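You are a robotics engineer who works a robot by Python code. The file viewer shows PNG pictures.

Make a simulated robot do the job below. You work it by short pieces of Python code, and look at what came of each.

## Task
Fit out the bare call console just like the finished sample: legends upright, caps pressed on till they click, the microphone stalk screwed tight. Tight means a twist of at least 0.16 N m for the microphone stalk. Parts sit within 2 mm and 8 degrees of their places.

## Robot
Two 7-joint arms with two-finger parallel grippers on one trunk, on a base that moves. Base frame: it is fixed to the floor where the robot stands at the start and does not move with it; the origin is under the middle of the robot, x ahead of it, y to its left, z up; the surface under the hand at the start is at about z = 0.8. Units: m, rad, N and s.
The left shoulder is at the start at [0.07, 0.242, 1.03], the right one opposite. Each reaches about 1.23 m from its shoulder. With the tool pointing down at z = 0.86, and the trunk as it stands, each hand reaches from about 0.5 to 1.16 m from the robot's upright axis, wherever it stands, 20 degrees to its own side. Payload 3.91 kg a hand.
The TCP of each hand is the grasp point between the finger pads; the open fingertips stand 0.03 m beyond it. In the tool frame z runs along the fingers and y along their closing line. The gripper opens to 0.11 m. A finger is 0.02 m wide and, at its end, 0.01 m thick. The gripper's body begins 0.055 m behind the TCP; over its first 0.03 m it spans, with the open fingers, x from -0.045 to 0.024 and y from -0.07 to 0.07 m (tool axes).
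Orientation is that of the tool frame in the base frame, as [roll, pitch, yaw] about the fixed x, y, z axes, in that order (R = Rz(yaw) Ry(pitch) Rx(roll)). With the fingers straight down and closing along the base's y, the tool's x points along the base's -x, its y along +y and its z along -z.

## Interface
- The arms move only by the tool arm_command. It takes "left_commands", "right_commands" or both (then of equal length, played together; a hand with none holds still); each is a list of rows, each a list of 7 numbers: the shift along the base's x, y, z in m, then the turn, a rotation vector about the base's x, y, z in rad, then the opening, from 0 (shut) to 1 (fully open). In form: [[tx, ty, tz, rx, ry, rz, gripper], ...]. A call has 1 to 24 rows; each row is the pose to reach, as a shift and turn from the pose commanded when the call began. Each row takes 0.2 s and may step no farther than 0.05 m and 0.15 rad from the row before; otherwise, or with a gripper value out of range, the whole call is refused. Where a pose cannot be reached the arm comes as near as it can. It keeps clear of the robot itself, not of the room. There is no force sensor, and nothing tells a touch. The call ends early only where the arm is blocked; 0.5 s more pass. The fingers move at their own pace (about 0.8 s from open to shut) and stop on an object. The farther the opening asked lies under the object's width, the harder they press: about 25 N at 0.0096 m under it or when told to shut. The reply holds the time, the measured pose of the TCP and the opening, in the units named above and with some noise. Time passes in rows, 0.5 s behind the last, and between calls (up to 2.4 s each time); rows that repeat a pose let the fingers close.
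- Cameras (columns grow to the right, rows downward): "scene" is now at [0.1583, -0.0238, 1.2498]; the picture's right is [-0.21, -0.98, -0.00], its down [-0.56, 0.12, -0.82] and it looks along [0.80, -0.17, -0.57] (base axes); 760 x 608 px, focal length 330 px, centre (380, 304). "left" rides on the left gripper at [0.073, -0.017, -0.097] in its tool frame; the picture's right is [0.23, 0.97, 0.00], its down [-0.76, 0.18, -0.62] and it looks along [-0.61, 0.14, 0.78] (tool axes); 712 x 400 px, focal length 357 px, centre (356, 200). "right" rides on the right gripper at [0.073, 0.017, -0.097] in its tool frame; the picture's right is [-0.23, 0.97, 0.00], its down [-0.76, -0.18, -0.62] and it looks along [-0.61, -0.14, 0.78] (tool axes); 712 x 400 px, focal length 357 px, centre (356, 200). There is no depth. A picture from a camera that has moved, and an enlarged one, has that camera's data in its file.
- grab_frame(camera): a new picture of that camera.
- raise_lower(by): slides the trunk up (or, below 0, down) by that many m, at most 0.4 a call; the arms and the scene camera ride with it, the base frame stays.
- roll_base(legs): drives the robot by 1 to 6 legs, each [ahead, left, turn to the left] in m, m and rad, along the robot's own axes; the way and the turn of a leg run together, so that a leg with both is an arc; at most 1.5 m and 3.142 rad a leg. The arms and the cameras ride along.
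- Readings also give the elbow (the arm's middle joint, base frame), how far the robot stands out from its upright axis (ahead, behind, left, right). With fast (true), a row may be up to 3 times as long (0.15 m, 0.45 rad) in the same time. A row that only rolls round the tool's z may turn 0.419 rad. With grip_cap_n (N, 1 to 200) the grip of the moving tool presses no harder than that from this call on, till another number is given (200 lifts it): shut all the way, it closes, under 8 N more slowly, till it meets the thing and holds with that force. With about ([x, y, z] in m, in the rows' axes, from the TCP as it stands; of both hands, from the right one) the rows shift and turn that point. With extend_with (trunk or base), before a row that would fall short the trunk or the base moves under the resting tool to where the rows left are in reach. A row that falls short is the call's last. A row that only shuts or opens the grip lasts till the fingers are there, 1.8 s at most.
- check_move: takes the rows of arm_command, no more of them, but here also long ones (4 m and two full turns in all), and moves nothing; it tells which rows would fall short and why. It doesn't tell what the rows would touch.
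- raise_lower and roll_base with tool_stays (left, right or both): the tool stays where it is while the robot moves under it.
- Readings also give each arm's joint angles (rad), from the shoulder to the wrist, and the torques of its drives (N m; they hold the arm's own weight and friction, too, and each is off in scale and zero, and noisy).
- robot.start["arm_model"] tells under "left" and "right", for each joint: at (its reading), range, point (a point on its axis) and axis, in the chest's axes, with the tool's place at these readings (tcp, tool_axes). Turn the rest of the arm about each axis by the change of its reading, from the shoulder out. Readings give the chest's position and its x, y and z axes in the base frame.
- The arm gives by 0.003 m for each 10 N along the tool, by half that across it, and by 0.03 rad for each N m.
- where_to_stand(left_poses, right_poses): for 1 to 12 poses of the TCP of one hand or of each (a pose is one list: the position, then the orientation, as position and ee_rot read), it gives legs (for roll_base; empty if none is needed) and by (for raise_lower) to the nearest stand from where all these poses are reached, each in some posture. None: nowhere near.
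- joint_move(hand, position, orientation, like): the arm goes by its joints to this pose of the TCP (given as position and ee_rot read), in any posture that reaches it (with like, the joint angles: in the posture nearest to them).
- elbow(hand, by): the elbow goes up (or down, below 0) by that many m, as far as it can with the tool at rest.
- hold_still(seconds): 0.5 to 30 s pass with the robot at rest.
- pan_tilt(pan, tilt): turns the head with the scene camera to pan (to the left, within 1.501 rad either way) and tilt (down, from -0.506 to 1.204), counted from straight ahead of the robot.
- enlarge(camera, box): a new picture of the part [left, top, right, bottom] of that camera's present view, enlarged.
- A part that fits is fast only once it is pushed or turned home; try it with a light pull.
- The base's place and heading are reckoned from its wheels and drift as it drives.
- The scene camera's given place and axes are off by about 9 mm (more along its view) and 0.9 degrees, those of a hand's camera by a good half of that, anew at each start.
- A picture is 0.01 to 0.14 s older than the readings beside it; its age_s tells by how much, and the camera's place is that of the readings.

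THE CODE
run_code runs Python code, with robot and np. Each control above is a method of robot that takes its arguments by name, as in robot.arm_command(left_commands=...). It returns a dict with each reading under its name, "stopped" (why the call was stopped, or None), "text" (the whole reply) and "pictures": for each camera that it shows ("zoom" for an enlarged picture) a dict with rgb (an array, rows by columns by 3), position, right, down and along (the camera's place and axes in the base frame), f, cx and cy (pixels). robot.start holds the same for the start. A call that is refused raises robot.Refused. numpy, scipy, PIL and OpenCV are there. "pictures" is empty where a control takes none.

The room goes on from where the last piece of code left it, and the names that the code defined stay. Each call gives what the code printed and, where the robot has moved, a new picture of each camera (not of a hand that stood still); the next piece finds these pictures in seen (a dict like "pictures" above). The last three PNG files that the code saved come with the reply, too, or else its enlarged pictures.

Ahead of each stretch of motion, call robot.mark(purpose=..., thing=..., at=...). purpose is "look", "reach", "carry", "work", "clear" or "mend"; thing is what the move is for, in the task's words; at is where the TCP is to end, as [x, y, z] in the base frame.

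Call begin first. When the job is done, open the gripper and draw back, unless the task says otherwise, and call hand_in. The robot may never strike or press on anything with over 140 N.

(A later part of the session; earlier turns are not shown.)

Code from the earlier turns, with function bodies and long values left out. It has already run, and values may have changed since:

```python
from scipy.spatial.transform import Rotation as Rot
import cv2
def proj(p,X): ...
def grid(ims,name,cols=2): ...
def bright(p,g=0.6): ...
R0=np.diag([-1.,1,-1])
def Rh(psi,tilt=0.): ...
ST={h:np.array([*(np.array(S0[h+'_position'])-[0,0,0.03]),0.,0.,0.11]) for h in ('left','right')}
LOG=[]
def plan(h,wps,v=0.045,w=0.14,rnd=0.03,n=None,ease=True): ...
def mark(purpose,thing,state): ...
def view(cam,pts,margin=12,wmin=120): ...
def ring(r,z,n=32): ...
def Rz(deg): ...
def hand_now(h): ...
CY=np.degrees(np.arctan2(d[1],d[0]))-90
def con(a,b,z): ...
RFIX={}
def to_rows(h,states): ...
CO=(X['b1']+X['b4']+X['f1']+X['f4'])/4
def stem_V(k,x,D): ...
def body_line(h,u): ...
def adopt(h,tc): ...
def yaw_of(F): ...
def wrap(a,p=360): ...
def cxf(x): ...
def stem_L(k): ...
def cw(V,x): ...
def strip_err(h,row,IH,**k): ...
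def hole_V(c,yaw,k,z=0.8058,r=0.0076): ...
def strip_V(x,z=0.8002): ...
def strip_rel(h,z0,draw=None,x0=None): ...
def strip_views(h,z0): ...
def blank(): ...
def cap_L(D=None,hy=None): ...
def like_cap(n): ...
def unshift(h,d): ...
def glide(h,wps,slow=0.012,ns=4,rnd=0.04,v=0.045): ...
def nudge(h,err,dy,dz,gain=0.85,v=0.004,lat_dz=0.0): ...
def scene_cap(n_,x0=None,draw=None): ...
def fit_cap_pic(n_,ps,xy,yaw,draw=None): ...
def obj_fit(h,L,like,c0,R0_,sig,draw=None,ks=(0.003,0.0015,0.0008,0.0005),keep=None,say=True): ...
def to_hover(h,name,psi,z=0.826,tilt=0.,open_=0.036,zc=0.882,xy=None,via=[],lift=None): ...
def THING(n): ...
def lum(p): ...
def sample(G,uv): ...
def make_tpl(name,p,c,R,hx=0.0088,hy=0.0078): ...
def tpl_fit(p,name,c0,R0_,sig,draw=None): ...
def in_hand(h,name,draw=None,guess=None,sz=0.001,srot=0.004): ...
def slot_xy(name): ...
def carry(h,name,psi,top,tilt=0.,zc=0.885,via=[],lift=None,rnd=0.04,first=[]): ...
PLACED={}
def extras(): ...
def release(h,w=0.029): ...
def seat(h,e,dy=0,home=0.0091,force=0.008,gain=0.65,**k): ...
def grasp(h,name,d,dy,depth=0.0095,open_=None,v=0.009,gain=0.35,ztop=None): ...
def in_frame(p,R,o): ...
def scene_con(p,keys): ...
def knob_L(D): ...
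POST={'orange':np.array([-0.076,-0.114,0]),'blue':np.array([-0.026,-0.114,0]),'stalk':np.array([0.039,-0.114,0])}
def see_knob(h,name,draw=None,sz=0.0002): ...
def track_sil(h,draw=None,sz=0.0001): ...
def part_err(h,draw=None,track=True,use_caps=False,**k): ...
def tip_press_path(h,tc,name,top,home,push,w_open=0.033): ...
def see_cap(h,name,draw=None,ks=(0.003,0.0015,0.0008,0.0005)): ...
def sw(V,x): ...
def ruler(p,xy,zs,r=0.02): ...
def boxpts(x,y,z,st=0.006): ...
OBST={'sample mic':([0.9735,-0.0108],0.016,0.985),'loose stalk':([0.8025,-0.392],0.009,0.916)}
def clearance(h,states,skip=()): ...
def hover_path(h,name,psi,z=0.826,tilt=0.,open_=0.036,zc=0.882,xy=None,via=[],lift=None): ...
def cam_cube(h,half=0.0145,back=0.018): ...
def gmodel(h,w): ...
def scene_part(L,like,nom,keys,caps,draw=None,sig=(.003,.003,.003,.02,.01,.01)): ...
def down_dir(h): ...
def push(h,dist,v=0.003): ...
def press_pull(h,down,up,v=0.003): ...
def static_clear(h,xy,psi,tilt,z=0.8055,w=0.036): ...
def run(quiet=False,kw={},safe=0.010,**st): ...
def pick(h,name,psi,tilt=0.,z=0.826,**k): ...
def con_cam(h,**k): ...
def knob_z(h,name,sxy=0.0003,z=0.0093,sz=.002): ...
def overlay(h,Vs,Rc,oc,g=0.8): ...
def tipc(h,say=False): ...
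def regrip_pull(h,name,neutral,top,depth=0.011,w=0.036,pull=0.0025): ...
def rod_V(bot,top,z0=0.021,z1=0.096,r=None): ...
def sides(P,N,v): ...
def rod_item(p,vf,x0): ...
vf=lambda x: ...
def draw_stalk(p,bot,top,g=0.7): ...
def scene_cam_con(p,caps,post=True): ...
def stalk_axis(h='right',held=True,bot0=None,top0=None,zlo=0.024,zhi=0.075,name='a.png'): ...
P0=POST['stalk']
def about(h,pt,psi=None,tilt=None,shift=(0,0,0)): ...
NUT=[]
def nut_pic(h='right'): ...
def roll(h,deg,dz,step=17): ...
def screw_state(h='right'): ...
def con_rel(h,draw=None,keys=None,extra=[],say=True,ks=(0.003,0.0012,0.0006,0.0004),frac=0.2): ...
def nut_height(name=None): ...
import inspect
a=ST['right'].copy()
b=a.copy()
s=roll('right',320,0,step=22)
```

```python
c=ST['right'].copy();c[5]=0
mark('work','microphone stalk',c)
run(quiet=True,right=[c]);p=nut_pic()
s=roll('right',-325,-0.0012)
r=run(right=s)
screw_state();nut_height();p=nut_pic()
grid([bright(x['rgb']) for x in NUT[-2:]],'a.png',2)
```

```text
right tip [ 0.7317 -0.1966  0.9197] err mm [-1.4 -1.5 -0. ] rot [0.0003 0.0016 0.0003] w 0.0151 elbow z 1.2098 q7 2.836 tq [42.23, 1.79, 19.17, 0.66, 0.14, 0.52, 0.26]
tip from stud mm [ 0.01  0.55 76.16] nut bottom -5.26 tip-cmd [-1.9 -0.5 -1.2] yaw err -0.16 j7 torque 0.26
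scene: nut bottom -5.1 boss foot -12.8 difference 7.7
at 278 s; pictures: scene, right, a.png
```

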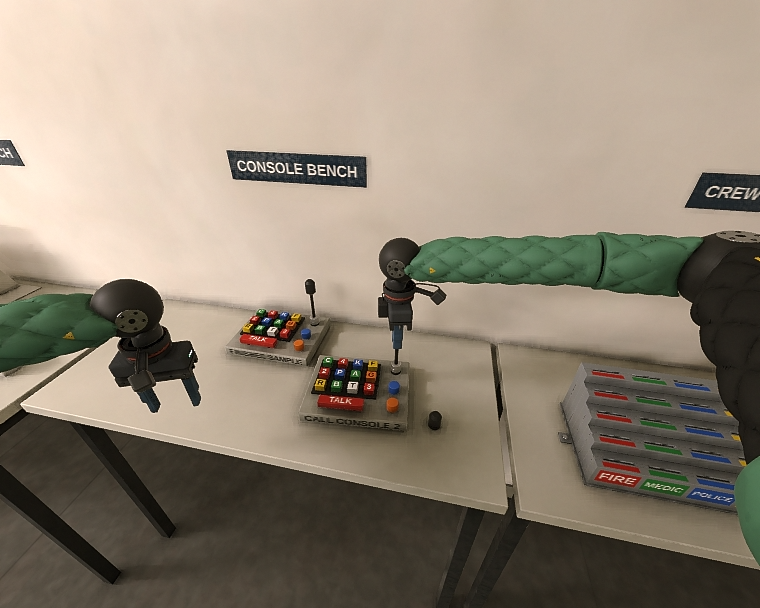

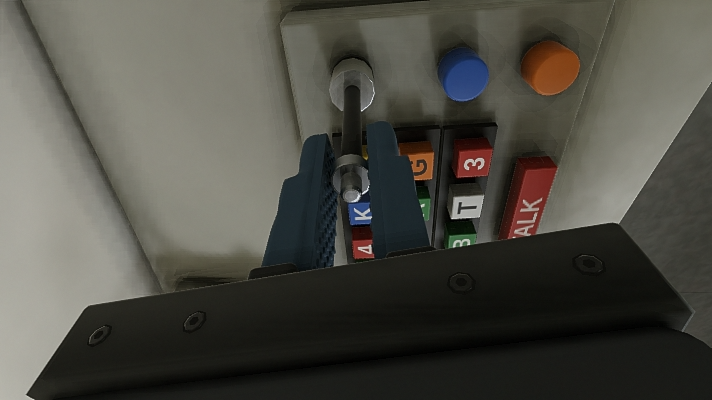

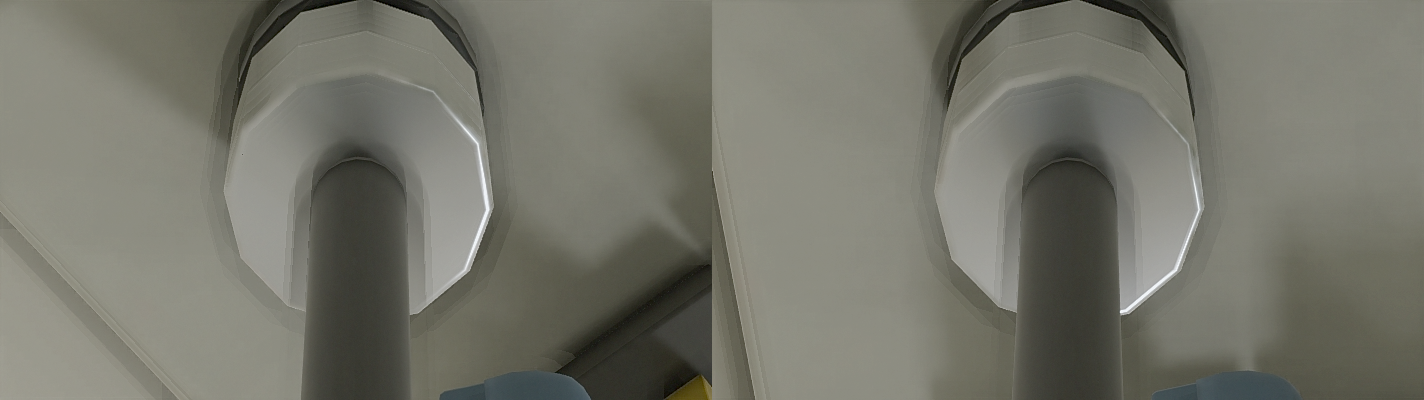

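```python
def stroke(back,fwd,dz):
    b=ST['right'].copy();b[5]=0.028
    mark('work','microphone stalk',b)
    run(quiet=True,right=[b])
    s=roll('right',back,0,step=22)
    run(quiet=True,right=s)
    c=ST['right'].copy();c[5]=0
    run(quiet=True,right=[c]);nut_pic()
    r=run(right=roll('right',-fwd,dz))
    screw_state();nut_height();nut_pic()
    grid([bright(x['rgb']) for x in NUT[-2:]],'a.png',2)
stroke(325,325,-0.0011)
```

```text
right tip [ 0.7324 -0.1965  0.9197] err mm [-0.7 -1.4  1.1] rot [-0.0028 -0.0042 -0.0017] w 0.0153 elbow z 1.2058 q7 2.838 tq [39.85, 3.86, 17.47, -0.19, -0.08, 0.82, 0.03]
tip from stud mm [ 0.16  0.56 75.71] nut bottom -5.71 tip-cmd [-1.7 -0.6 -0.6] yaw err -0.27 j7 torque 0.03
scene: nut bottom -6.3 boss foot -12.9 difference 6.6
at 287 s; pictures: scene, a.png
```

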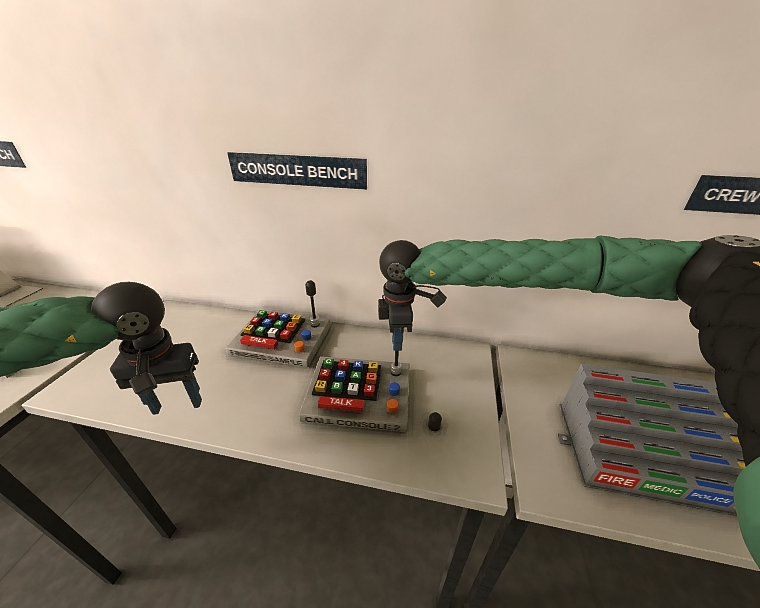

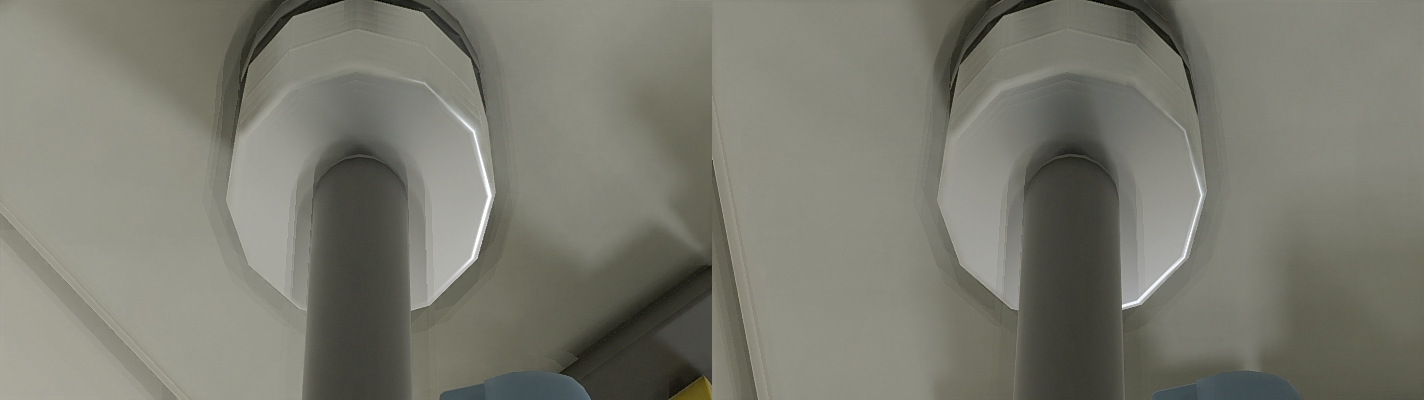

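```python
def tq7(n=12,h='right'):
    T=[]
    for i in range(n):
        r=robot.grab_frame(camera='left')
        if h+'_joint torques' not in r: print(r.keys());return
        T.append(r[h+'_joint torques']+[r[h+'_joint angles'][6],r['t']])
    T=np.array(T);print('j7',T[:,6],'mean',T[:,6].mean().round(3),'sd',T[:,6].std().round(3),'q7',T[:,7].mean().round(4),'t',T[0,8],T[-1,8]);print(T[:,:7].mean(0).round(2));return T
T=tq7();blank()
print([(l['t'],l['right_joint angles'][6],l['right_joint torques'][6],l['right_grip_width']) for l in LOG[-16:]])
```

```text
dict_keys(['stopped', 'text', 'taken', 'pictures'])
[(254.7, -1.958, 0.39, 0.015), (258.1, -2.997, 0.4, 0.0149), (260.2, -2.923, 0.37, 0.0149), (261.2, -2.923, 0.32, 0.015), (262.2, -2.923, 0.45, 0.015), (264.6, -0.312, 0.2, 0.0149), (267.4, 2.744, 0.32, 0.0149), (268.0, 2.749, 0.47, 0.0149), (269.0, 2.749, 0.36, 0.0278), (272.6, -2.838, 0.68, 0.0278), (273.1, -2.84, 0.39, 0.0151), (277.7, 2.836, 0.26, 0.0151), (278.7, 2.834, 0.38, 0.0279), (282.3, -2.838, 0.42, 0.0279), (282.9, -2.836, 0.4, 0.0153), (287.5, 2.838, 0.03, 0.0153)]
at 287 s; pictures: none, as the robot has not moved
```

```python
def roll_ease(h,deg,dz,step=17):
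    a=ST[h].copy();tail=np.array([11,7,4,3.]);rest=abs(deg)-tail.sum();n=int(np.ceil(rest/step+0.5));w=np.ones(n);w[0]=0.5;w=np.r_[w/w.sum()*rest,tail];f=np.cumsum(w)/w.sum()
    return np.array([a+np.array([0,0,dz,deg,0,0])*k for k in f])
b=ST['right'].copy();b[5]=0.028
mark('work','microphone stalk',b)
run(quiet=True,right=[b])
run(quiet=True,right=roll('right',325,0,step=22))
c=ST['right'].copy();c[5]=0
run(quiet=True,right=[c]);nut_pic()
r=run(right=roll_ease('right',-325,-0.0008))
screw_state();nut_height();nut_pic()
grid([bright(x['rgb']) for x in NUT[-2:]],'a.png',2)
print([(l['t'],l['right_joint angles'][6],l['right_joint torques'][6],l['right_grip_width']) for l in LOG[-5:]])
```

```text
right tip [ 0.7334 -0.1971  0.9172] err mm [ 0.3 -1.9 -0.6] rot [ 0.0013 -0.0039 -0.0007] w 0.015 elbow z 1.2046 q7 2.838 tq [41.86, 0.6, 18.54, -0.09, -0.3, 0.24, 0.48]
tip from stud mm [ 0.06  0.85 74.82] nut bottom -6.59 tip-cmd [-1.7 -0.2 -0.7] yaw err -0.41 j7 torque 0.48
scene: nut bottom -6.6 boss foot -12.8 difference 6.2
[(287.5, 2.838, 0.03, 0.0153), (288.1, 2.838, 0.45, 0.0279), (291.6, -2.838, 0.47, 0.0279), (292.4, -2.838, 0.47, 0.015), (297.5, 2.838, 0.48, 0.015)]
at 297 s; pictures: scene, a.png
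```

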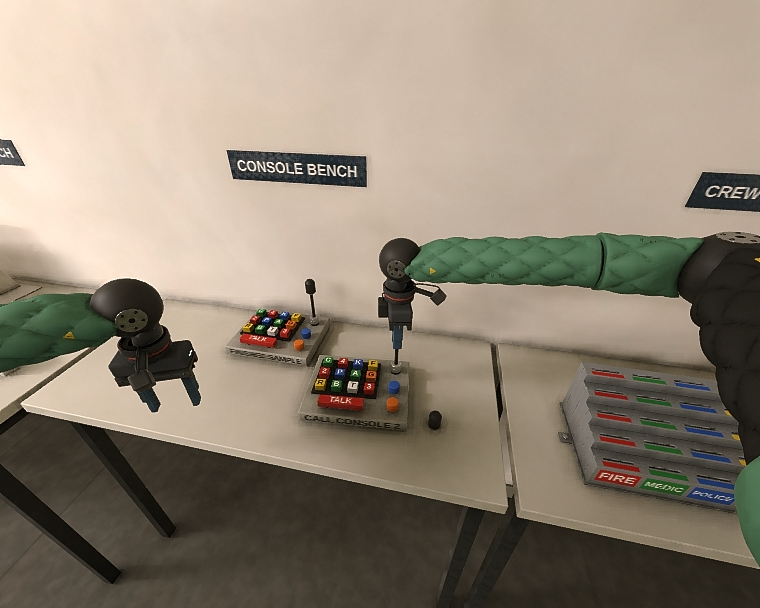

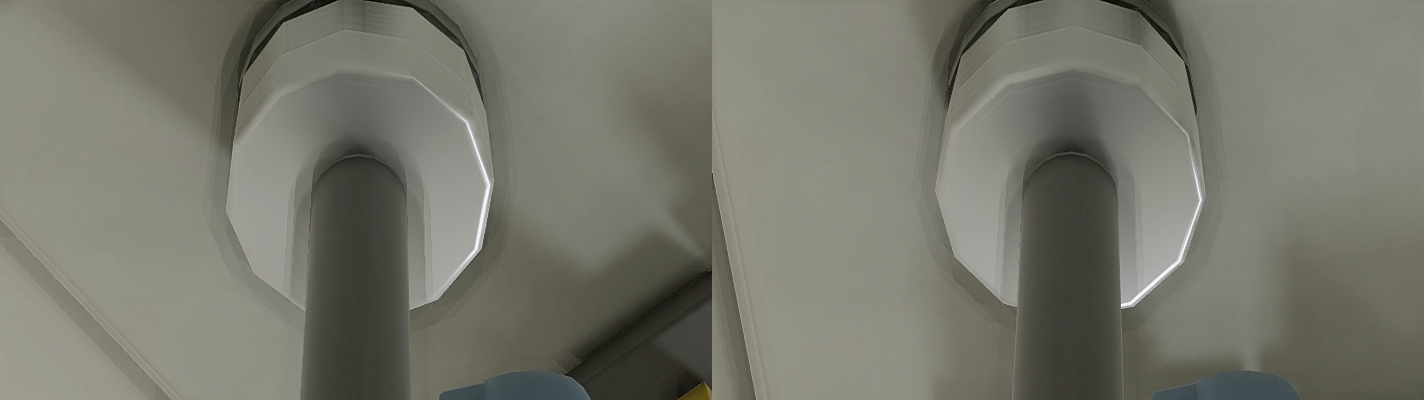

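```python
print({k:np.round((v-P0)*1e3,1) for k,v in PLACED.items()});print({k:np.round((np.array(v)-P0)*1e3,1) for k,v in POST.items()})
print(OBST);print(R0)
```

```text
{'K': array([-1. , 95. ,  9.1]), 'A': array([-39. ,  95. ,   9.1]), 'C': array([ -1. , 171. ,   9.1]), 'n4': array([ -1. , 133. ,   9.1]), 'G': array([-39. ,  57. ,   9.1]), 'n3': array([-77. ,  57. ,   9.1]), 'T': array([-77. ,  95. ,   9.1]), 'B': array([-77. , 133. ,   9.1]), 'P': array([-39. , 133. ,   9.1]), 'TALK': array([-123. ,  114. ,    9.1]), 'F': array([-1. , 57. ,  9.1]), 'R': array([-77. , 171. ,   9.1]), 'n2': array([-39. , 171. ,   9.1])}
{'orange': array([-115.,    0.,    0.]), 'blue': array([-65.,   0.,   0.]), 'stalk': array([0., 0., 0.])}
{'sample mic': ([0.9735, -0.0108], 0.016, 0.985)}
[[-1.  0.  0.]
 [ 0.  1.  0.]
 [ 0.  0. -1.]]
at 297 s; pictures: none, as the robot has not moved
```

```python
from scipy.optimize import minimize
from scipy.ndimage import gaussian_filter, map_coordinates
def nut_angle(h='right',name='a.png',ztop=0.0114):
    Rc,oc=con_cam(h)
    p=view(h,(ring(0.016,0.002)+P0)@Rc.T+oc,16);q=in_frame(p,Rc,oc)
    L=gaussian_filter(np.sqrt(p['rgb'].astype(float).mean(2)),1.5);gy,gx=np.gradient(L)
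    def segs(x):
        an=np.radians(x[0]+30*np.arange(13));c=P0+[x[1]*1e-3,x[2]*1e-3,0];R_=x[3]*1e-3
        rg=lambda z,r:c+np.c_[r*np.cos(an),r*np.sin(an),np.full(13,z)]
        T_=rg(ztop-0.0005+x[4]*1e-3,R_);B_=rg(ztop-0.018+x[4]*1e-3,R_);S=[]
        for i in range(12):
            m=(T_[i]+T_[i+1])/2;n=m-c;n[2]=0
            if n@(q['position']-m)>0: S.append((B_[i],B_[i+1]))
            else: S.append((T_[i],T_[i+1]))
        return S
    def score(x):
        s=0
        for a,b in segs(x):
            uv=proj(q,a+(b-a)*np.linspace(.08,.92,12)[:,None]);d=uv[-1]-uv[0];d/=np.linalg.norm(d)+1e-9
            g=-d[1]*map_coordinates(gx,[uv[:,1]-.5,uv[:,0]-.5],order=1)+d[0]*map_coordinates(gy,[uv[:,1]-.5,uv[:,0]-.5],order=1)
            s+=np.sqrt(abs(g.mean())+1e-4)
        return -s
    res=[minimize(score,[a0,dx,dy,13,0],method='Nelder-Mead',options=dict(initial_simplex=np.vstack([[a0,dx,dy,13,0],np.array([a0,dx,dy,13,0])+np.diag([3,.3,.3,.2,.3])]),xatol=.02,fatol=1e-4)) for a0 in range(0,30,5) for dx,dy in((0,0),(.4,.4),(-.4,.4),(.4,-.4),(-.4,-.4))]
    res.sort(key=lambda r:r.fun);x=res[0].x
    print('nut angle',[(round(r.x[0]%30,1),round(-r.fun,2)) for r in res[:5]],np.round(x[1:],2))
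    im=bright(p).copy()
    for a,b in segs(x):
        for pt in(a,b): cv2.circle(im,tuple(np.round((proj(q,pt)-.5)*8).astype(int).tolist()),16,(255,0,0),-1,cv2.LINE_AA,3)
    grid([im],name,1);return x
NA=[nut_angle()]
```

```text
nut angle [(np.float64(24.3), np.float64(11.14)), (np.float64(24.3), np.float64(11.14)), (np.float64(24.3), np.float64(11.14)), (np.float64(24.3), np.float64(11.14)), (np.float64(24.3), np.float64(11.14))] [-0.79 -8.04 11.59 22.  ]
at 297 s; pictures: a.png
```

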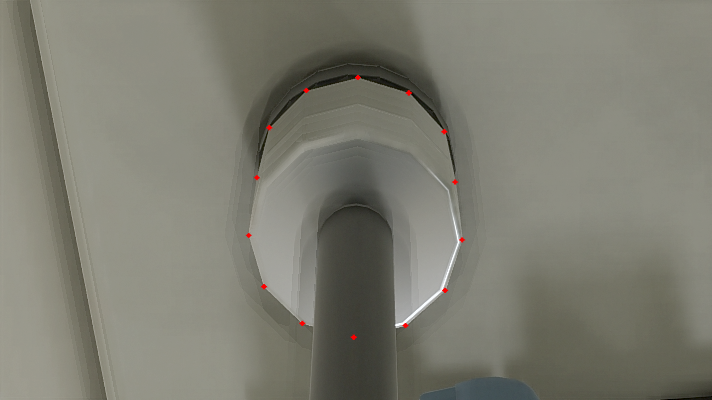

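```python
h='right'
tc,Fc=con_rel(h,say=False,extra=extras())
off=np.array([-0.0019,-0.0011,-0.0011])   # true tip minus commanded tip near this place, unloaded
W0=CO+Rz(CY)@P0;print(W0,ST[h])
GP=np.array([0,0,0.008])
def nut_state(psi,tilt,z,w):
    a=np.array([0,0,0,psi,tilt,w]);a[:3]=W0+[0,0,z]-off-Rh(psi,tilt)@R0@GP;return a
def stalk_clear(states,h='right'):
    S=np.vstack([ST[h],states]);S=np.vstack([S[:-1]+(S[1:]-S[:-1])*t for t in(0.33,0.66,1)]);best={}
    zs=np.arange(-0.0066,0.1075,0.001);rr=np.where(zs<0.0114,0.013,np.where(zs<0.0924,0.0044,np.where(zs<0.0974,0.008,0.004)))
    Pt=np.vstack([W0+np.c_[rr*np.cos(a),rr*np.sin(a),zs] for a in np.radians(np.arange(0,360,30))])
    for s in S:
        F=Rh(s[3],s[4])@R0;Q=(Pt-(s[:3]+off))@F
        box=lambda lo,hi:np.linalg.norm(np.maximum(np.maximum(lo-Q,Q-hi),0),axis=1).min()
        d=dict(body=box(np.array([-0.024,-0.07,0.085]),np.array([0.045,0.07,0.115])),upper=box(np.array([-0.04,-0.07,0.115]),np.array([0.05,0.07,0.25])),
               cam=np.linalg.norm(Q-[-0.073,0.017,0.127],axis=1).min())
        for k,v in d.items(): best[k]=min(best.get(k,9),round(float(v),4))
    print('stalk clearance',best)
for psi in(-100,-130,-160,-190):
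    print(psi,robot.check_move(right_commands=to_rows(h,[np.r_[ST[h][:3],(psi-280)/2,0,0.04],np.r_[ST[h][:3],psi,0,0.04],nut_state(psi,30,0.007,0.04),nut_state(psi-30,30,0.007,0.04),nut_state(psi-60,30,0.007,0.04)]))['text'])
```

```text
[ 0.7311 -0.1962  0.8423] [   0.7331   -0.1951    0.9178 -280.        0.        0.    ]
-100 right hand would fall short: row 2, 3, 4 (row 2: joint 6, 7 at its end (1 is at the shoulder); short by 0.001 m and 2.81 rad; another posture of the arm reaches the last pose; with extend_with the robot looks for a place from which the rows are in reach)
-130 every row is in reach
-160 every row is in reach
-190 every row is in reach
at 297 s; pictures: scene, 2694_zoom.png, 2696_zoom.png, 2698_zoom.png
```

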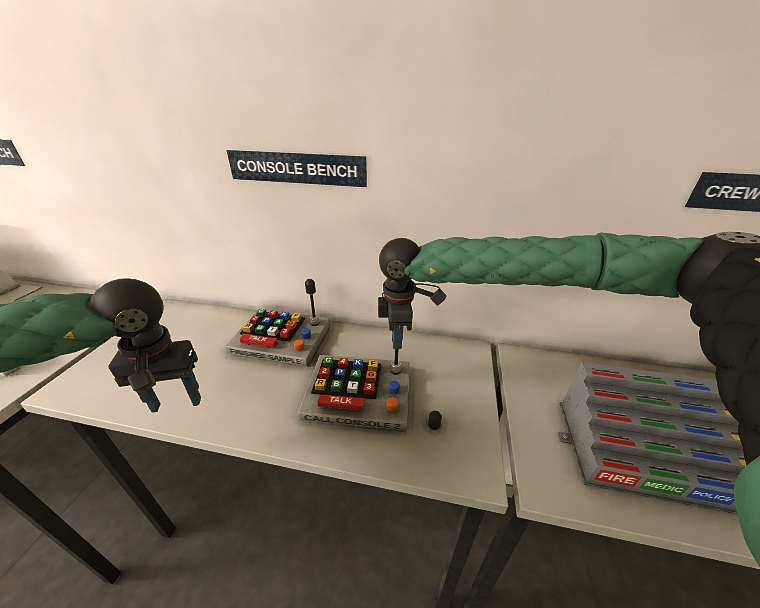

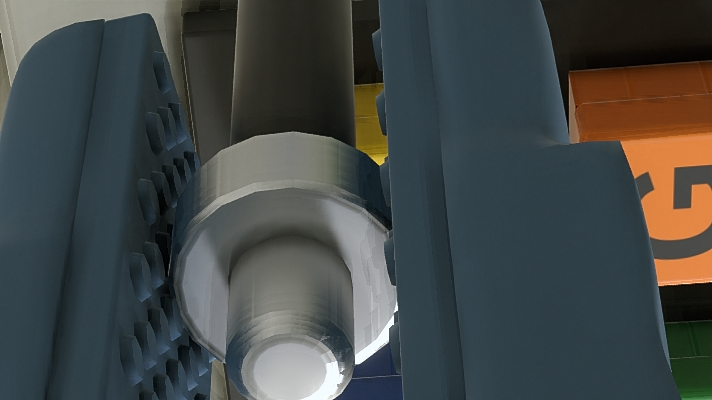

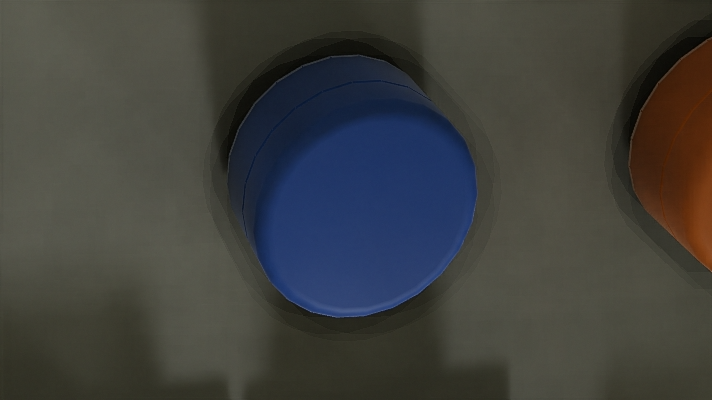

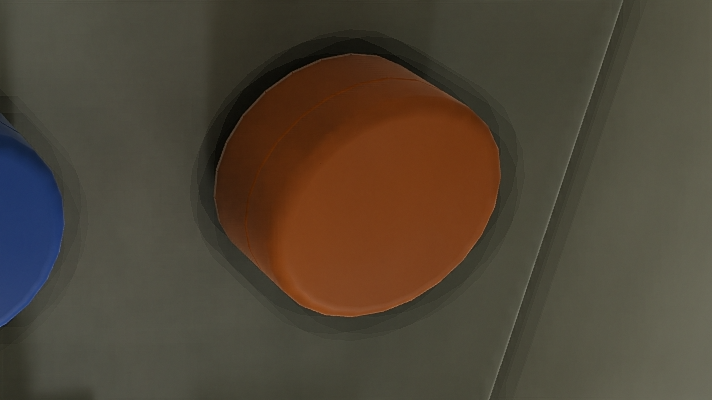

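```python
h='right'
b=ST[h].copy();b[5]=0.042
keep=ST[h].copy();ST[h]=b
s=plan(h,[nut_state(-215,27,0.050,0.042),nut_state(-189.6,30,0.017,0.042)])
stalk_clear(s);clearance(h,s);ST[h]=keep
print(len(s));txt=robot.check_move(right_commands=to_rows(h,np.vstack([b,s])))['text'];print(txt)
if txt.startswith('every row'):
    mark('reach','microphone stalk',s[-1])
    run(right=np.vstack([b,s]))
    x=nut_angle()
```

```text
stalk clearance {'body': 0.0097, 'upper': 0.0268, 'cam': 0.051}
clearance {'wall': (0.1417, 'wrist'), 'sample mic': (0.2157, 'body')}
14
every row is in reach
right tip [ 0.7361 -0.1982  0.8528] err mm [-0.8 -2.5 -0.7] rot [0.0025 0.0012 0.0098] w 0.042 elbow z 1.2215 q7 1.655 tq [37.7, -0.83, 16.2, 2.56, 0.07, 0.35, 0.5]
nut angle [(np.float64(24.1), np.float64(7.79)), (np.float64(24.1), np.float64(7.79)), (np.float64(24.1), np.float64(7.79)), (np.float64(24.1), np.float64(7.79)), (np.float64(24.6), np.float64(7.79))] [-0.17  0.51 13.07 -0.75]
at 301 s; pictures: scene, right, a.png
```

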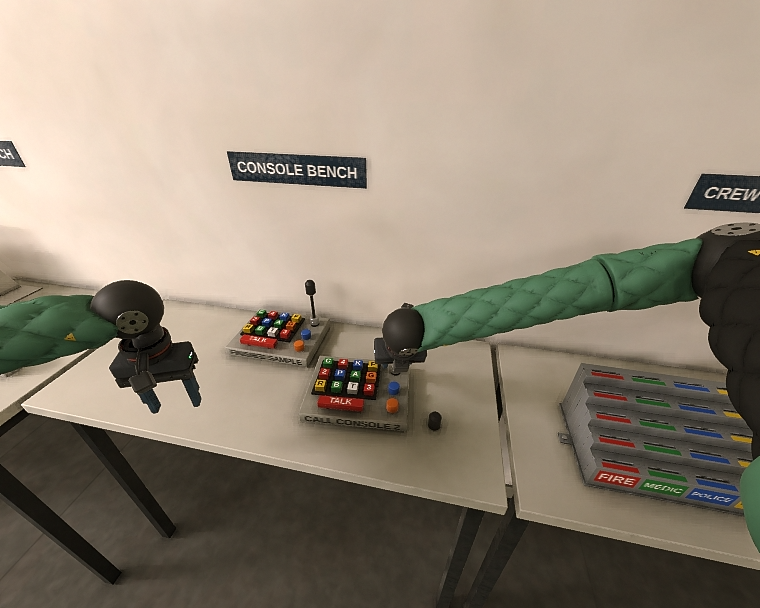

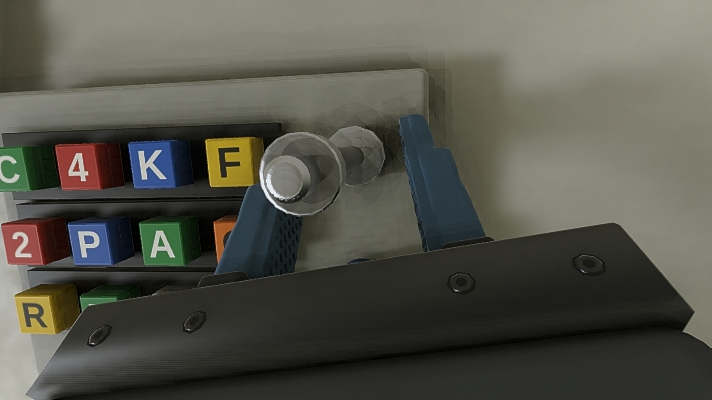

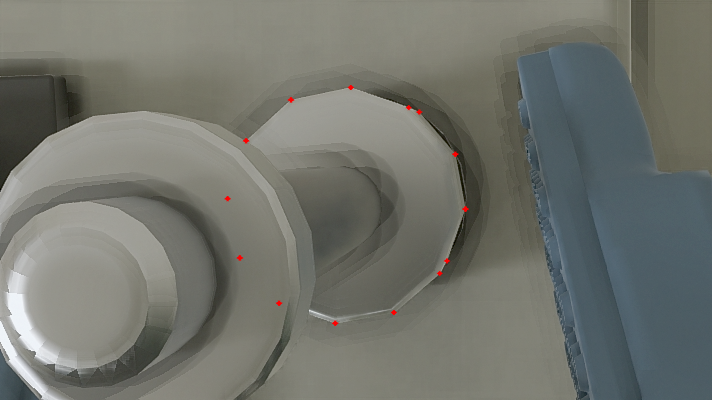

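```python
def gp_now(h='right'):
    tc,Fc=con_rel(h,say=False,extra=extras());g=tc+Fc@GP-P0
    print('grip point from stud axis mm',np.round(g*1e3,2),'lean',round(np.degrees(np.arccos(Fc[2,2])),2));return g,Fc
g,Fc=gp_now();g2,_=gp_now();blank()
```

```text
grip point from stud axis mm [-0.79  0.55 16.45] lean 29.88
grip point from stud axis mm [-0.78  0.56 16.44] lean 29.88
at 301 s; pictures: none, as the robot has not moved
```

```python
h='right'
s=nudge(h,[-0.0006,0.0],0,-0.0093,gain=0.7,v=0.005)[1:]
c=s[-1].copy();c[5]=0
mark('reach','microphone stalk',c)
r=run(right=np.vstack([s,c]))
gp_now();NA.append(nut_angle(name='b.png'))
if 0.022<r['right_grip_width']<0.028:
    psi=ST[h][3];s=np.array([about(h,GP,psi=psi-d) for d in(3,8,13,17,20)])
    mark('work','microphone stalk',s[-1])
    r=run(right=s);gp_now();NA.append(nut_angle())
```

```text
right tip [ 0.7347 -0.197   0.8434] err mm [-2.6 -1.1 -0.8] rot [-0.0011  0.0018  0.0018] w 0.0247 elbow z 1.2173 q7 1.67 tq [36.77, -1.76, 16.34, 3.87, 0.07, -0.38, 0.37]
grip point from stud axis mm [-1.54  0.14  7.  ] lean 29.81
nut angle [(np.float64(23.9), np.float64(6.93)), (np.float64(23.9), np.float64(6.93)), (np.float64(23.9), np.float64(6.93)), (np.float64(23.9), np.float64(6.93)), (np.float64(23.9), np.float64(6.93))] [-0.14  0.45 13.13 -0.88]
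right tip [ 0.7362 -0.1993  0.8443] err mm [-0.7 -2.2  0. ] rot [-0.0024 -0.0014  0.0098] w 0.0254 elbow z 1.2082 q7 1.969 tq [37.94, 2.43, 15.8, 3.55, 0.03, -0.36, 0.21]
grip point from stud axis mm [0.07 0.8  6.16] lean 29.92
nut angle [(np.float64(18.7), np.float64(7.16)), (np.float64(18.7), np.float64(7.16)), (np.float64(18.7), np.float64(7.16)), (np.float64(18.7), np.float64(7.16)), (np.float64(18.7), np.float64(7.16))] [ 0.34  0.84 12.79 -1.48]
at 304 s; pictures: scene, right, b.png, a.png
```

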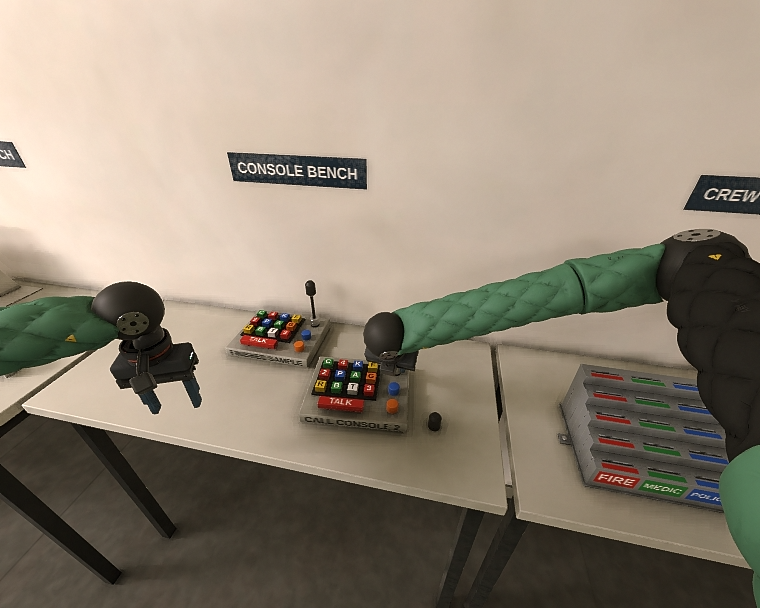

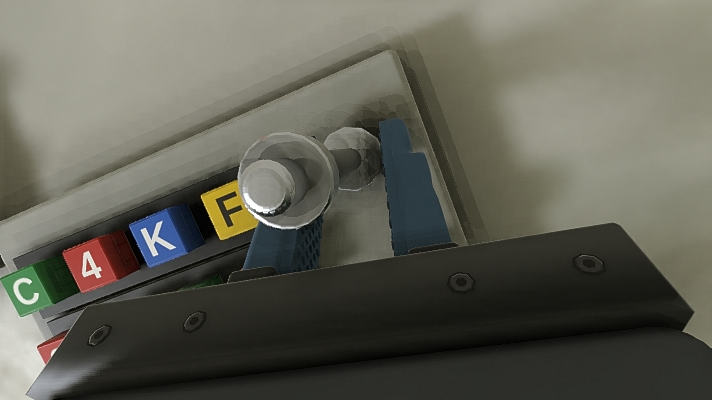

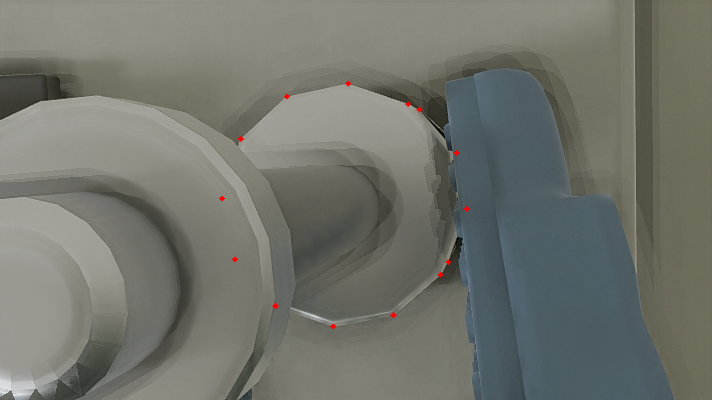

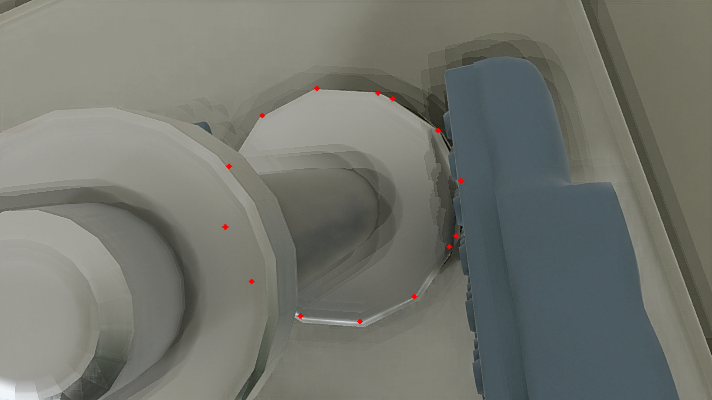

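```python
h='right'
psi=ST[h][3];s=np.array([about(h,GP,psi=psi-d) for d in(3,8,13,16.5,18.5,19.5)])
txt=robot.check_move(right_commands=to_rows(h,s))['text'];print(txt)
mark('work','microphone stalk',s[-1])
r=run(right=s);gp_now();NA.append(nut_angle())
print(r['right_joint angles'])
```

```text
every row is in reach
right tip [ 0.7355 -0.2021  0.8448] err mm [-0.4 -3.9  0.6] rot [-0.0003  0.0027  0.0077] w 0.0248 elbow z 1.1994 q7 2.246 tq [40.83, 1.81, 19.06, 2.85, -0.71, 0.39, 0.32]
grip point from stud axis mm [ 1.02 -1.11  9.29] lean 29.87
nut angle [(np.float64(20.9), np.float64(8.0)), (np.float64(20.9), np.float64(7.98)), (np.float64(21.0), np.float64(7.98)), (np.float64(20.9), np.float64(7.98)), (np.float64(20.0), np.float64(7.76))] [ 0.34 -1.24 12.46  5.21]
[1.58, 0.71, -1.92, 2.012, -2.147, 1.574, 2.246]
at 306 s; pictures: scene, right, a.png
```

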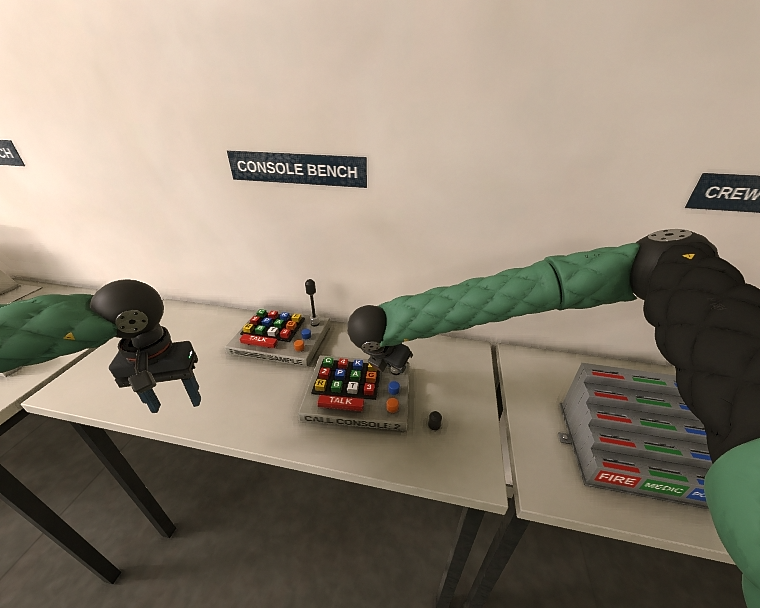

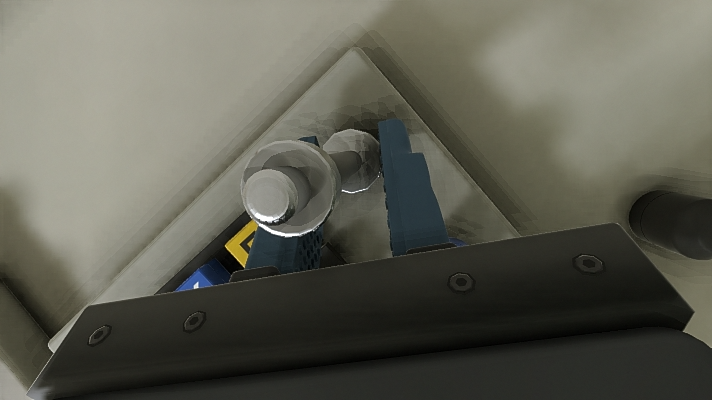

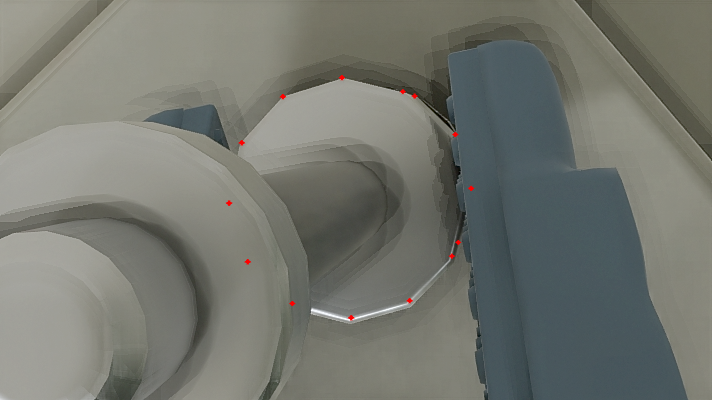

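```python
h='right'
def rd(r): print(r['t'],'q7',r['right_joint angles'][6],'tq',r['right_joint torques'],'w',r['right_grip_width'])
r=robot.hold_still(seconds=0.5);rd(r)
r=robot.hold_still(seconds=0.5);rd(r)
psi=ST[h][3];s=np.array([about(h,GP,psi=psi-d) for d in(0.6,1.2)])
mark('work','microphone stalk',s[-1])
r=run(right=s);rd(r)
r=robot.hold_still(seconds=0.5);rd(r)
r=robot.hold_still(seconds=0.5);rd(r)
blank()
```

```text
306.2 q7 2.246 tq [43.18, 0.08, 18.46, 2.18, -0.23, 0.71, 0.43] w 0.0248
306.7 q7 2.246 tq [42.55, -0.01, 18.46, 2.23, -0.18, 0.7, 0.53] w 0.0248
right tip [ 0.7354 -0.202   0.8448] err mm [-0.5 -3.8  0.6] rot [-0.003  -0.0032  0.0092] w 0.0248 elbow z 1.1995 q7 2.264 tq [40.96, -2.9, 18.58, 2.99, -0.13, -0.62, 0.54]
307.3 q7 2.264 tq [40.96, -2.9, 18.58, 2.99, -0.13, -0.62, 0.54] w 0.0248
307.8 q7 2.264 tq [41.29, -2.56, 18.15, 3.19, -0.08, -0.52, 0.54] w 0.0248
308.3 q7 2.264 tq [41.33, -2.9, 18.2, 3.6, -0.12, -0.59, 0.56] w 0.0248
at 308 s; pictures: scene
```

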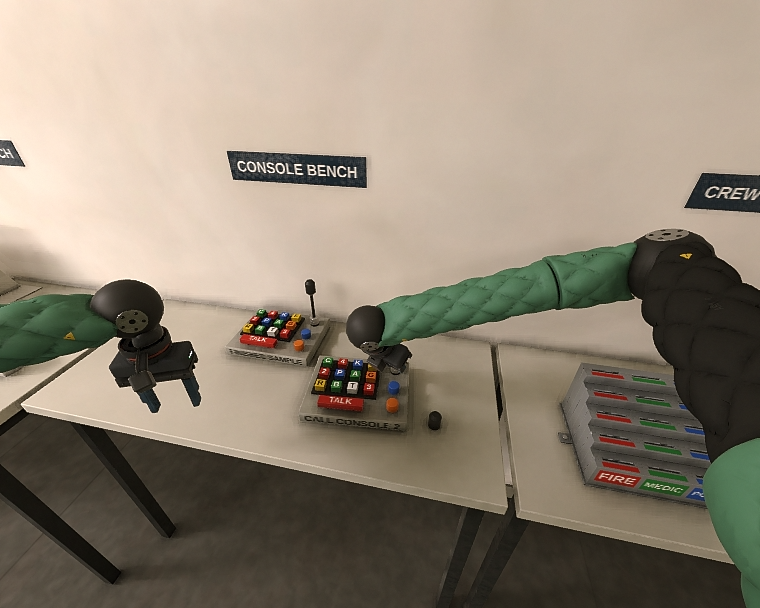

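```python
def nut_in_hand(h='right',name='a.png'):
    t,F=hand_now(h);Rn=F@(Rh(0,ST[h][4])@R0).T;o=t+F@GP     # level frame that rides with the hand, origin at the grip point
    p=view(h,ring(0.016,0.002)@Rn.T+o,16);t,F=hand_now(h);Rn=F@(Rh(0,ST[h][4])@R0).T;o=t+F@GP;q=in_frame(p,Rn,o)
    L=gaussian_filter(np.sqrt(p['rgb'].astype(float).mean(2)),1.3);gy,gx=np.gradient(L)
    def segs(x):
        an=np.radians(x[0]+30*np.arange(13));T_=np.c_[x[1]*1e-3+0.01285*np.cos(an),x[2]*1e-3+0.01285*np.sin(an),np.full(13,0.0044+x[3]*1e-3)]
        return [(T_[i],T_[i+1]) for i in range(12) if abs((T_[i]+T_[i+1])[0]/2-x[1]*1e-3)>0.006]
    def score(x):
        s=0;S=segs(x)
        for a,b in S:
            uv=proj(q,a+(b-a)*np.linspace(.08,.92,12)[:,None]);d=uv[-1]-uv[0];d/=np.linalg.norm(d)+1e-9
            g=-d[1]*map_coordinates(gx,[uv[:,1]-.5,uv[:,0]-.5],order=1)+d[0]*map_coordinates(gy,[uv[:,1]-.5,uv[:,0]-.5],order=1)
            s+=np.sqrt(abs(g.mean())+1e-4)
        return -s+0.02*x[3]**2
    res=[minimize(score,[a0,dx,dy,0],method='Nelder-Mead',options=dict(initial_simplex=np.vstack([[a0,dx,dy,0],np.array([a0,dx,dy,0])+np.diag([3,.3,.3,.3])]),xatol=.02,fatol=1e-4)) for a0 in range(0,30,6) for dx in(-1.5,-.5,.5,1.5) for dy in(-.3,.3)]
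    res.sort(key=lambda r:r.fun);x=res[0].x
    print('nut in hand',[(round(float(r.x[0]%30),1),round(float(-r.fun),2)) for r in res[:4]],np.round(x[1:],2),'-> console angle',round((x[0]+ST[h][3]-CY)%30,1))
    im=bright(p).copy()
    for a,b in segs(x):
        for pt in(a,b): cv2.circle(im,tuple(np.round((proj(q,pt)-.5)*8).astype(int).tolist()),16,(255,0,0),-1,cv2.LINE_AA,3)
    return im
h='right';ims=[nut_in_hand()]
psi=ST[h][3];s=np.array([about(h,GP,psi=psi-d) for d in(1,2,2.6)])
mark('work','microphone stalk',s[-1])
r=run(right=s);rd(r)
r=robot.hold_still(seconds=0.5);rd(r)
ims.append(nut_in_hand());grid(ims,'a.png')
```

```text
nut in hand [(15.9, 6.71), (16.1, 6.63), (21.0, 6.61), (21.0, 6.61)] [0.68 0.61 1.33] -> console angle 14.5
right tip [ 0.7365 -0.2011  0.844 ] err mm [ 0.7 -2.7 -0.2] rot [ 0.0005 -0.0013  0.0071] w 0.0248 elbow z 1.1964 q7 2.299 tq [39.61, -1.69, 16.74, 4.33, 0.61, -0.01, 0.37]
309.2 q7 2.299 tq [39.61, -1.69, 16.74, 4.33, 0.61, -0.01, 0.37] w 0.0248
309.7 q7 2.3 tq [39.68, -0.99, 16.82, 4.09, 0.75, 0.15, 0.44] w 0.0248
nut in hand [(23.9, 6.53), (23.9, 6.53), (23.9, 6.53), (24.4, 6.49)] [ 0.12  0.2  -1.28] -> console angle 19.9
at 310 s; pictures: scene, a.png
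```

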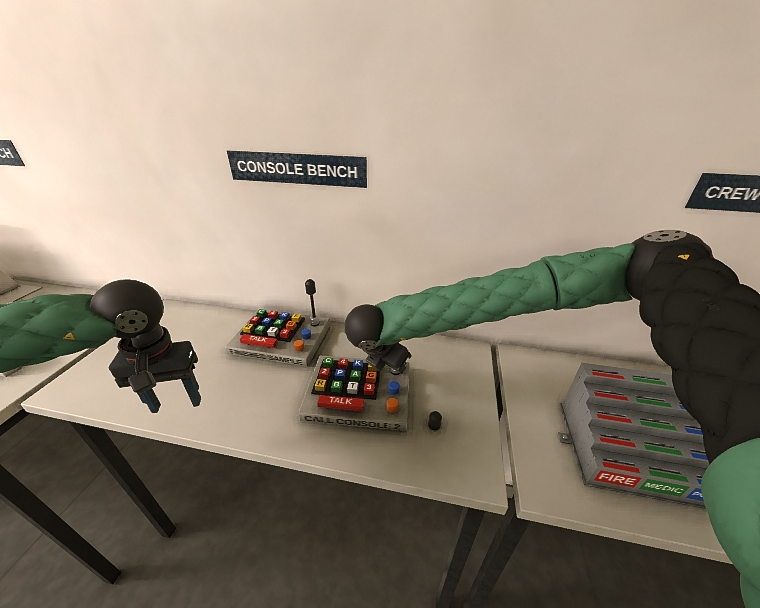

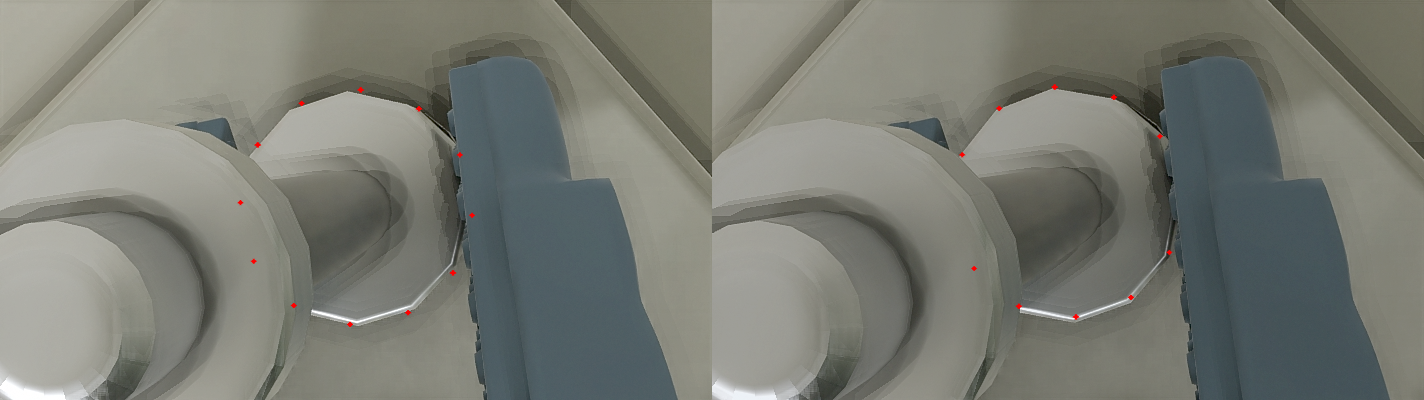

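```python
h='right'
def j7step(deg):
    a=ST[h];Ra=RFIX.get(h,Rh(a[3],a[4]));rv=Ra[:,2]*np.radians(deg)
    r=robot.arm_command(right_commands=[[0,0,0,*map(float,rv*k),0] for k in(0.5,1)])
    RFIX[h]=Rot.from_rotvec(rv).as_matrix()@Ra;rd(r);return r
mark('work','microphone stalk',ST[h])
r=j7step(0.5)
r=j7step(0.5)
ims=[nut_in_hand()];grid(ims,'a.png',1)
```

```text
310.1 q7 2.304 tq [40.47, -0.73, 17.13, 3.12, 0.23, 0.02, 0.48] w 0.0248
310.7 q7 2.314 tq [40.17, -0.82, 17.02, 3.19, -0.03, -0.22, 0.5] w 0.0248
nut in hand [(24.9, 6.91), (24.9, 6.91), (26.1, 6.71), (26.1, 6.71)] [-0.04  0.14 -1.28] -> console angle 20.9
at 311 s; pictures: scene, a.png
```

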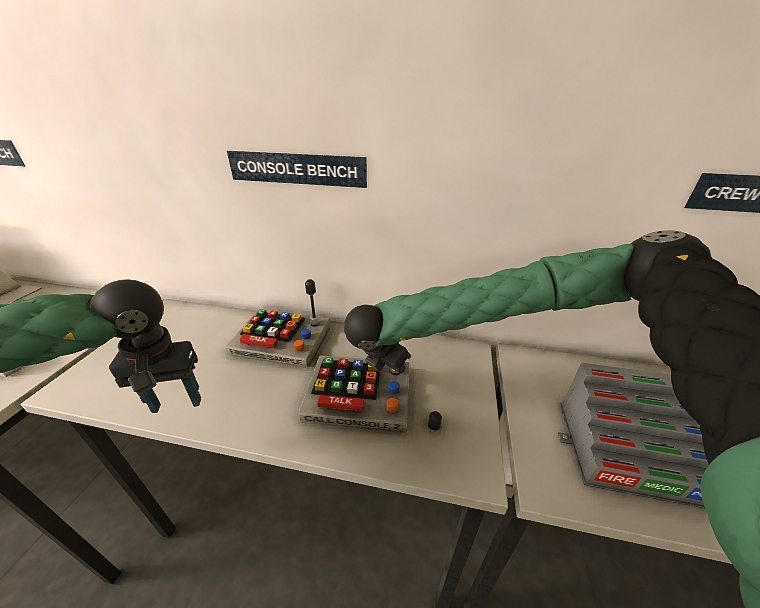

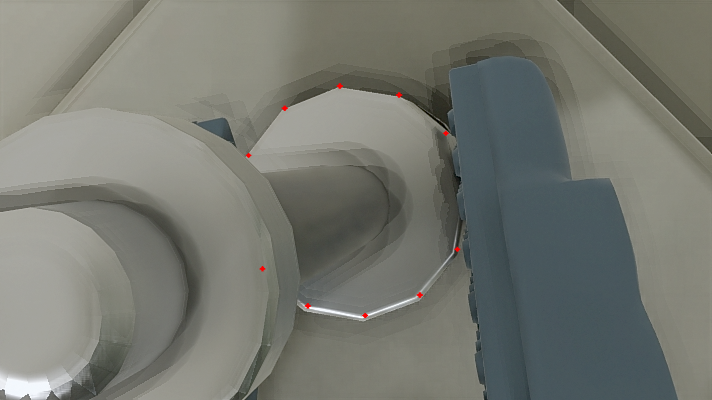

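```python
import types
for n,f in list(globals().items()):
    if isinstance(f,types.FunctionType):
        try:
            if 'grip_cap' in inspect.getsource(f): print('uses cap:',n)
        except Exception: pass
print(r['text'])
print(sum('cap' in l.get('text','') for l in LOG),len(LOG))
A=[];y=[];tt=[]
for l in LOG:
    if 'right_ee_rot' not in l: continue
    R_=Rot.from_euler('xyz',l['right_ee_rot']).as_matrix();g=R_.T@[0,0,-1]
    A.append([1,g[0],g[1]]);y.append(l['right_joint torques'][6]);tt.append(l['t'])
A=np.array(A);y=np.array(y);tt=np.array(tt)
for lo,hi in((-1,-.4),(-.4,-.2),(-.2,-.05),(-.05,.05),(.05,.2),(.2,.4),(.4,1)):
    m=(A[:,1]>lo)&(A[:,1]<=hi)&(tt<300)
    if m.any(): print(lo,hi,m.sum(),np.median(y[m]).round(3),y[m].std().round(3))
print('now g',A[-1]);print([(t_,y_) for t_,y_ in zip(tt[-8:],y[-8:])])
# widths held, for the squeeze
print(sorted(set(round(l['right_grip_width'],4) for l in LOG if 'right_grip_width' in l)))
```

```text
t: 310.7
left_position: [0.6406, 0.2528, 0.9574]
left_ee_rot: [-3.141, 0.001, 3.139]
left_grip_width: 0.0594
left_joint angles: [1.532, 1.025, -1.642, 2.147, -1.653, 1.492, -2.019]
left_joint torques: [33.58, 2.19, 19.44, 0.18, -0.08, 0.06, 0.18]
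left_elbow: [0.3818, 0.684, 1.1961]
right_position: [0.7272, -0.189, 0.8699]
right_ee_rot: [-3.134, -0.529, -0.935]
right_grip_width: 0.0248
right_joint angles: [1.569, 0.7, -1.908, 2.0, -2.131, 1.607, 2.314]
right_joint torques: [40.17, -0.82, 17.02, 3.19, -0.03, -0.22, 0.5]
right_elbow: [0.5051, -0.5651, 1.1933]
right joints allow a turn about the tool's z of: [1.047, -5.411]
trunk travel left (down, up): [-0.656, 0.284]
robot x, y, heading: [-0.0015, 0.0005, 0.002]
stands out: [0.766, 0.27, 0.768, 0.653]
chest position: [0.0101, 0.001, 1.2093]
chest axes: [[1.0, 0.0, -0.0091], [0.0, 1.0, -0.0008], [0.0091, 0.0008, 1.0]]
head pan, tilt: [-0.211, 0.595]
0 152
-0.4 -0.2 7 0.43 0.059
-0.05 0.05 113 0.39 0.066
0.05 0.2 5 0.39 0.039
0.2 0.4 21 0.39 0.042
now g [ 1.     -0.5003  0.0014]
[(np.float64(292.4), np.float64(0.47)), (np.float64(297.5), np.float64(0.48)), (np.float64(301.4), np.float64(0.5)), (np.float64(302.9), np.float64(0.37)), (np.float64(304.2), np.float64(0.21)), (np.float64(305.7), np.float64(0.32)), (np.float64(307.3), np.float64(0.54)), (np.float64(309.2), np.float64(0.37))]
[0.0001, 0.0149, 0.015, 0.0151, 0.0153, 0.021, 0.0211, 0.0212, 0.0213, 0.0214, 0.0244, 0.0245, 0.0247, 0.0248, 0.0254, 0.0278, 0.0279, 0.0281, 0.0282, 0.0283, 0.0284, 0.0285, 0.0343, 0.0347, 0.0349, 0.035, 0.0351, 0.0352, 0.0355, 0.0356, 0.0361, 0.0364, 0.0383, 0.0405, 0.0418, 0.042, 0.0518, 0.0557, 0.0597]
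at 311 s; pictures: none, as the robot has not moved
```

```python
h='right'
im0=nut_in_hand();z0=r['right_position'][2];tq0=np.array(r['right_joint torques'])
mark('work','microphone stalk',ST[h]+[0,0,0.006,0,0,0])
r=robot.arm_command(right_commands=[[0,0,dz,0,0,0,0] for dz in(0.002,0.0045,0.0065)],grip_cap_n=200);ST[h][2]+=0.0065;rd(r)
print('z rose',r['right_position'][2]-z0,'torque change',np.array(r['right_joint torques'])-tq0,r['chest position'])
im1=nut_in_hand();grid([im0,im1],'a.png')
```

```text
nut in hand [(24.9, 6.85), (24.9, 6.85), (26.1, 6.66), (26.2, 6.66)] [-0.04  0.14 -1.27] -> console angle 20.9
311.7 q7 2.311 tq [50.0, 0.96, 21.82, 2.93, -1.12, 1.57, 0.5] w 0.0248
z rose 0.0028000000000000247 torque change [ 9.83  1.78  4.8  -0.26 -1.09  1.79  0.  ] [0.0112, 0.0016, 1.2093]
nut in hand [(26.2, 6.97), (26.2, 6.97), (26.2, 6.97), (26.2, 6.97)] [0.32 0.01 0.35] -> console angle 22.2
at 312 s; pictures: scene, right, a.png
```

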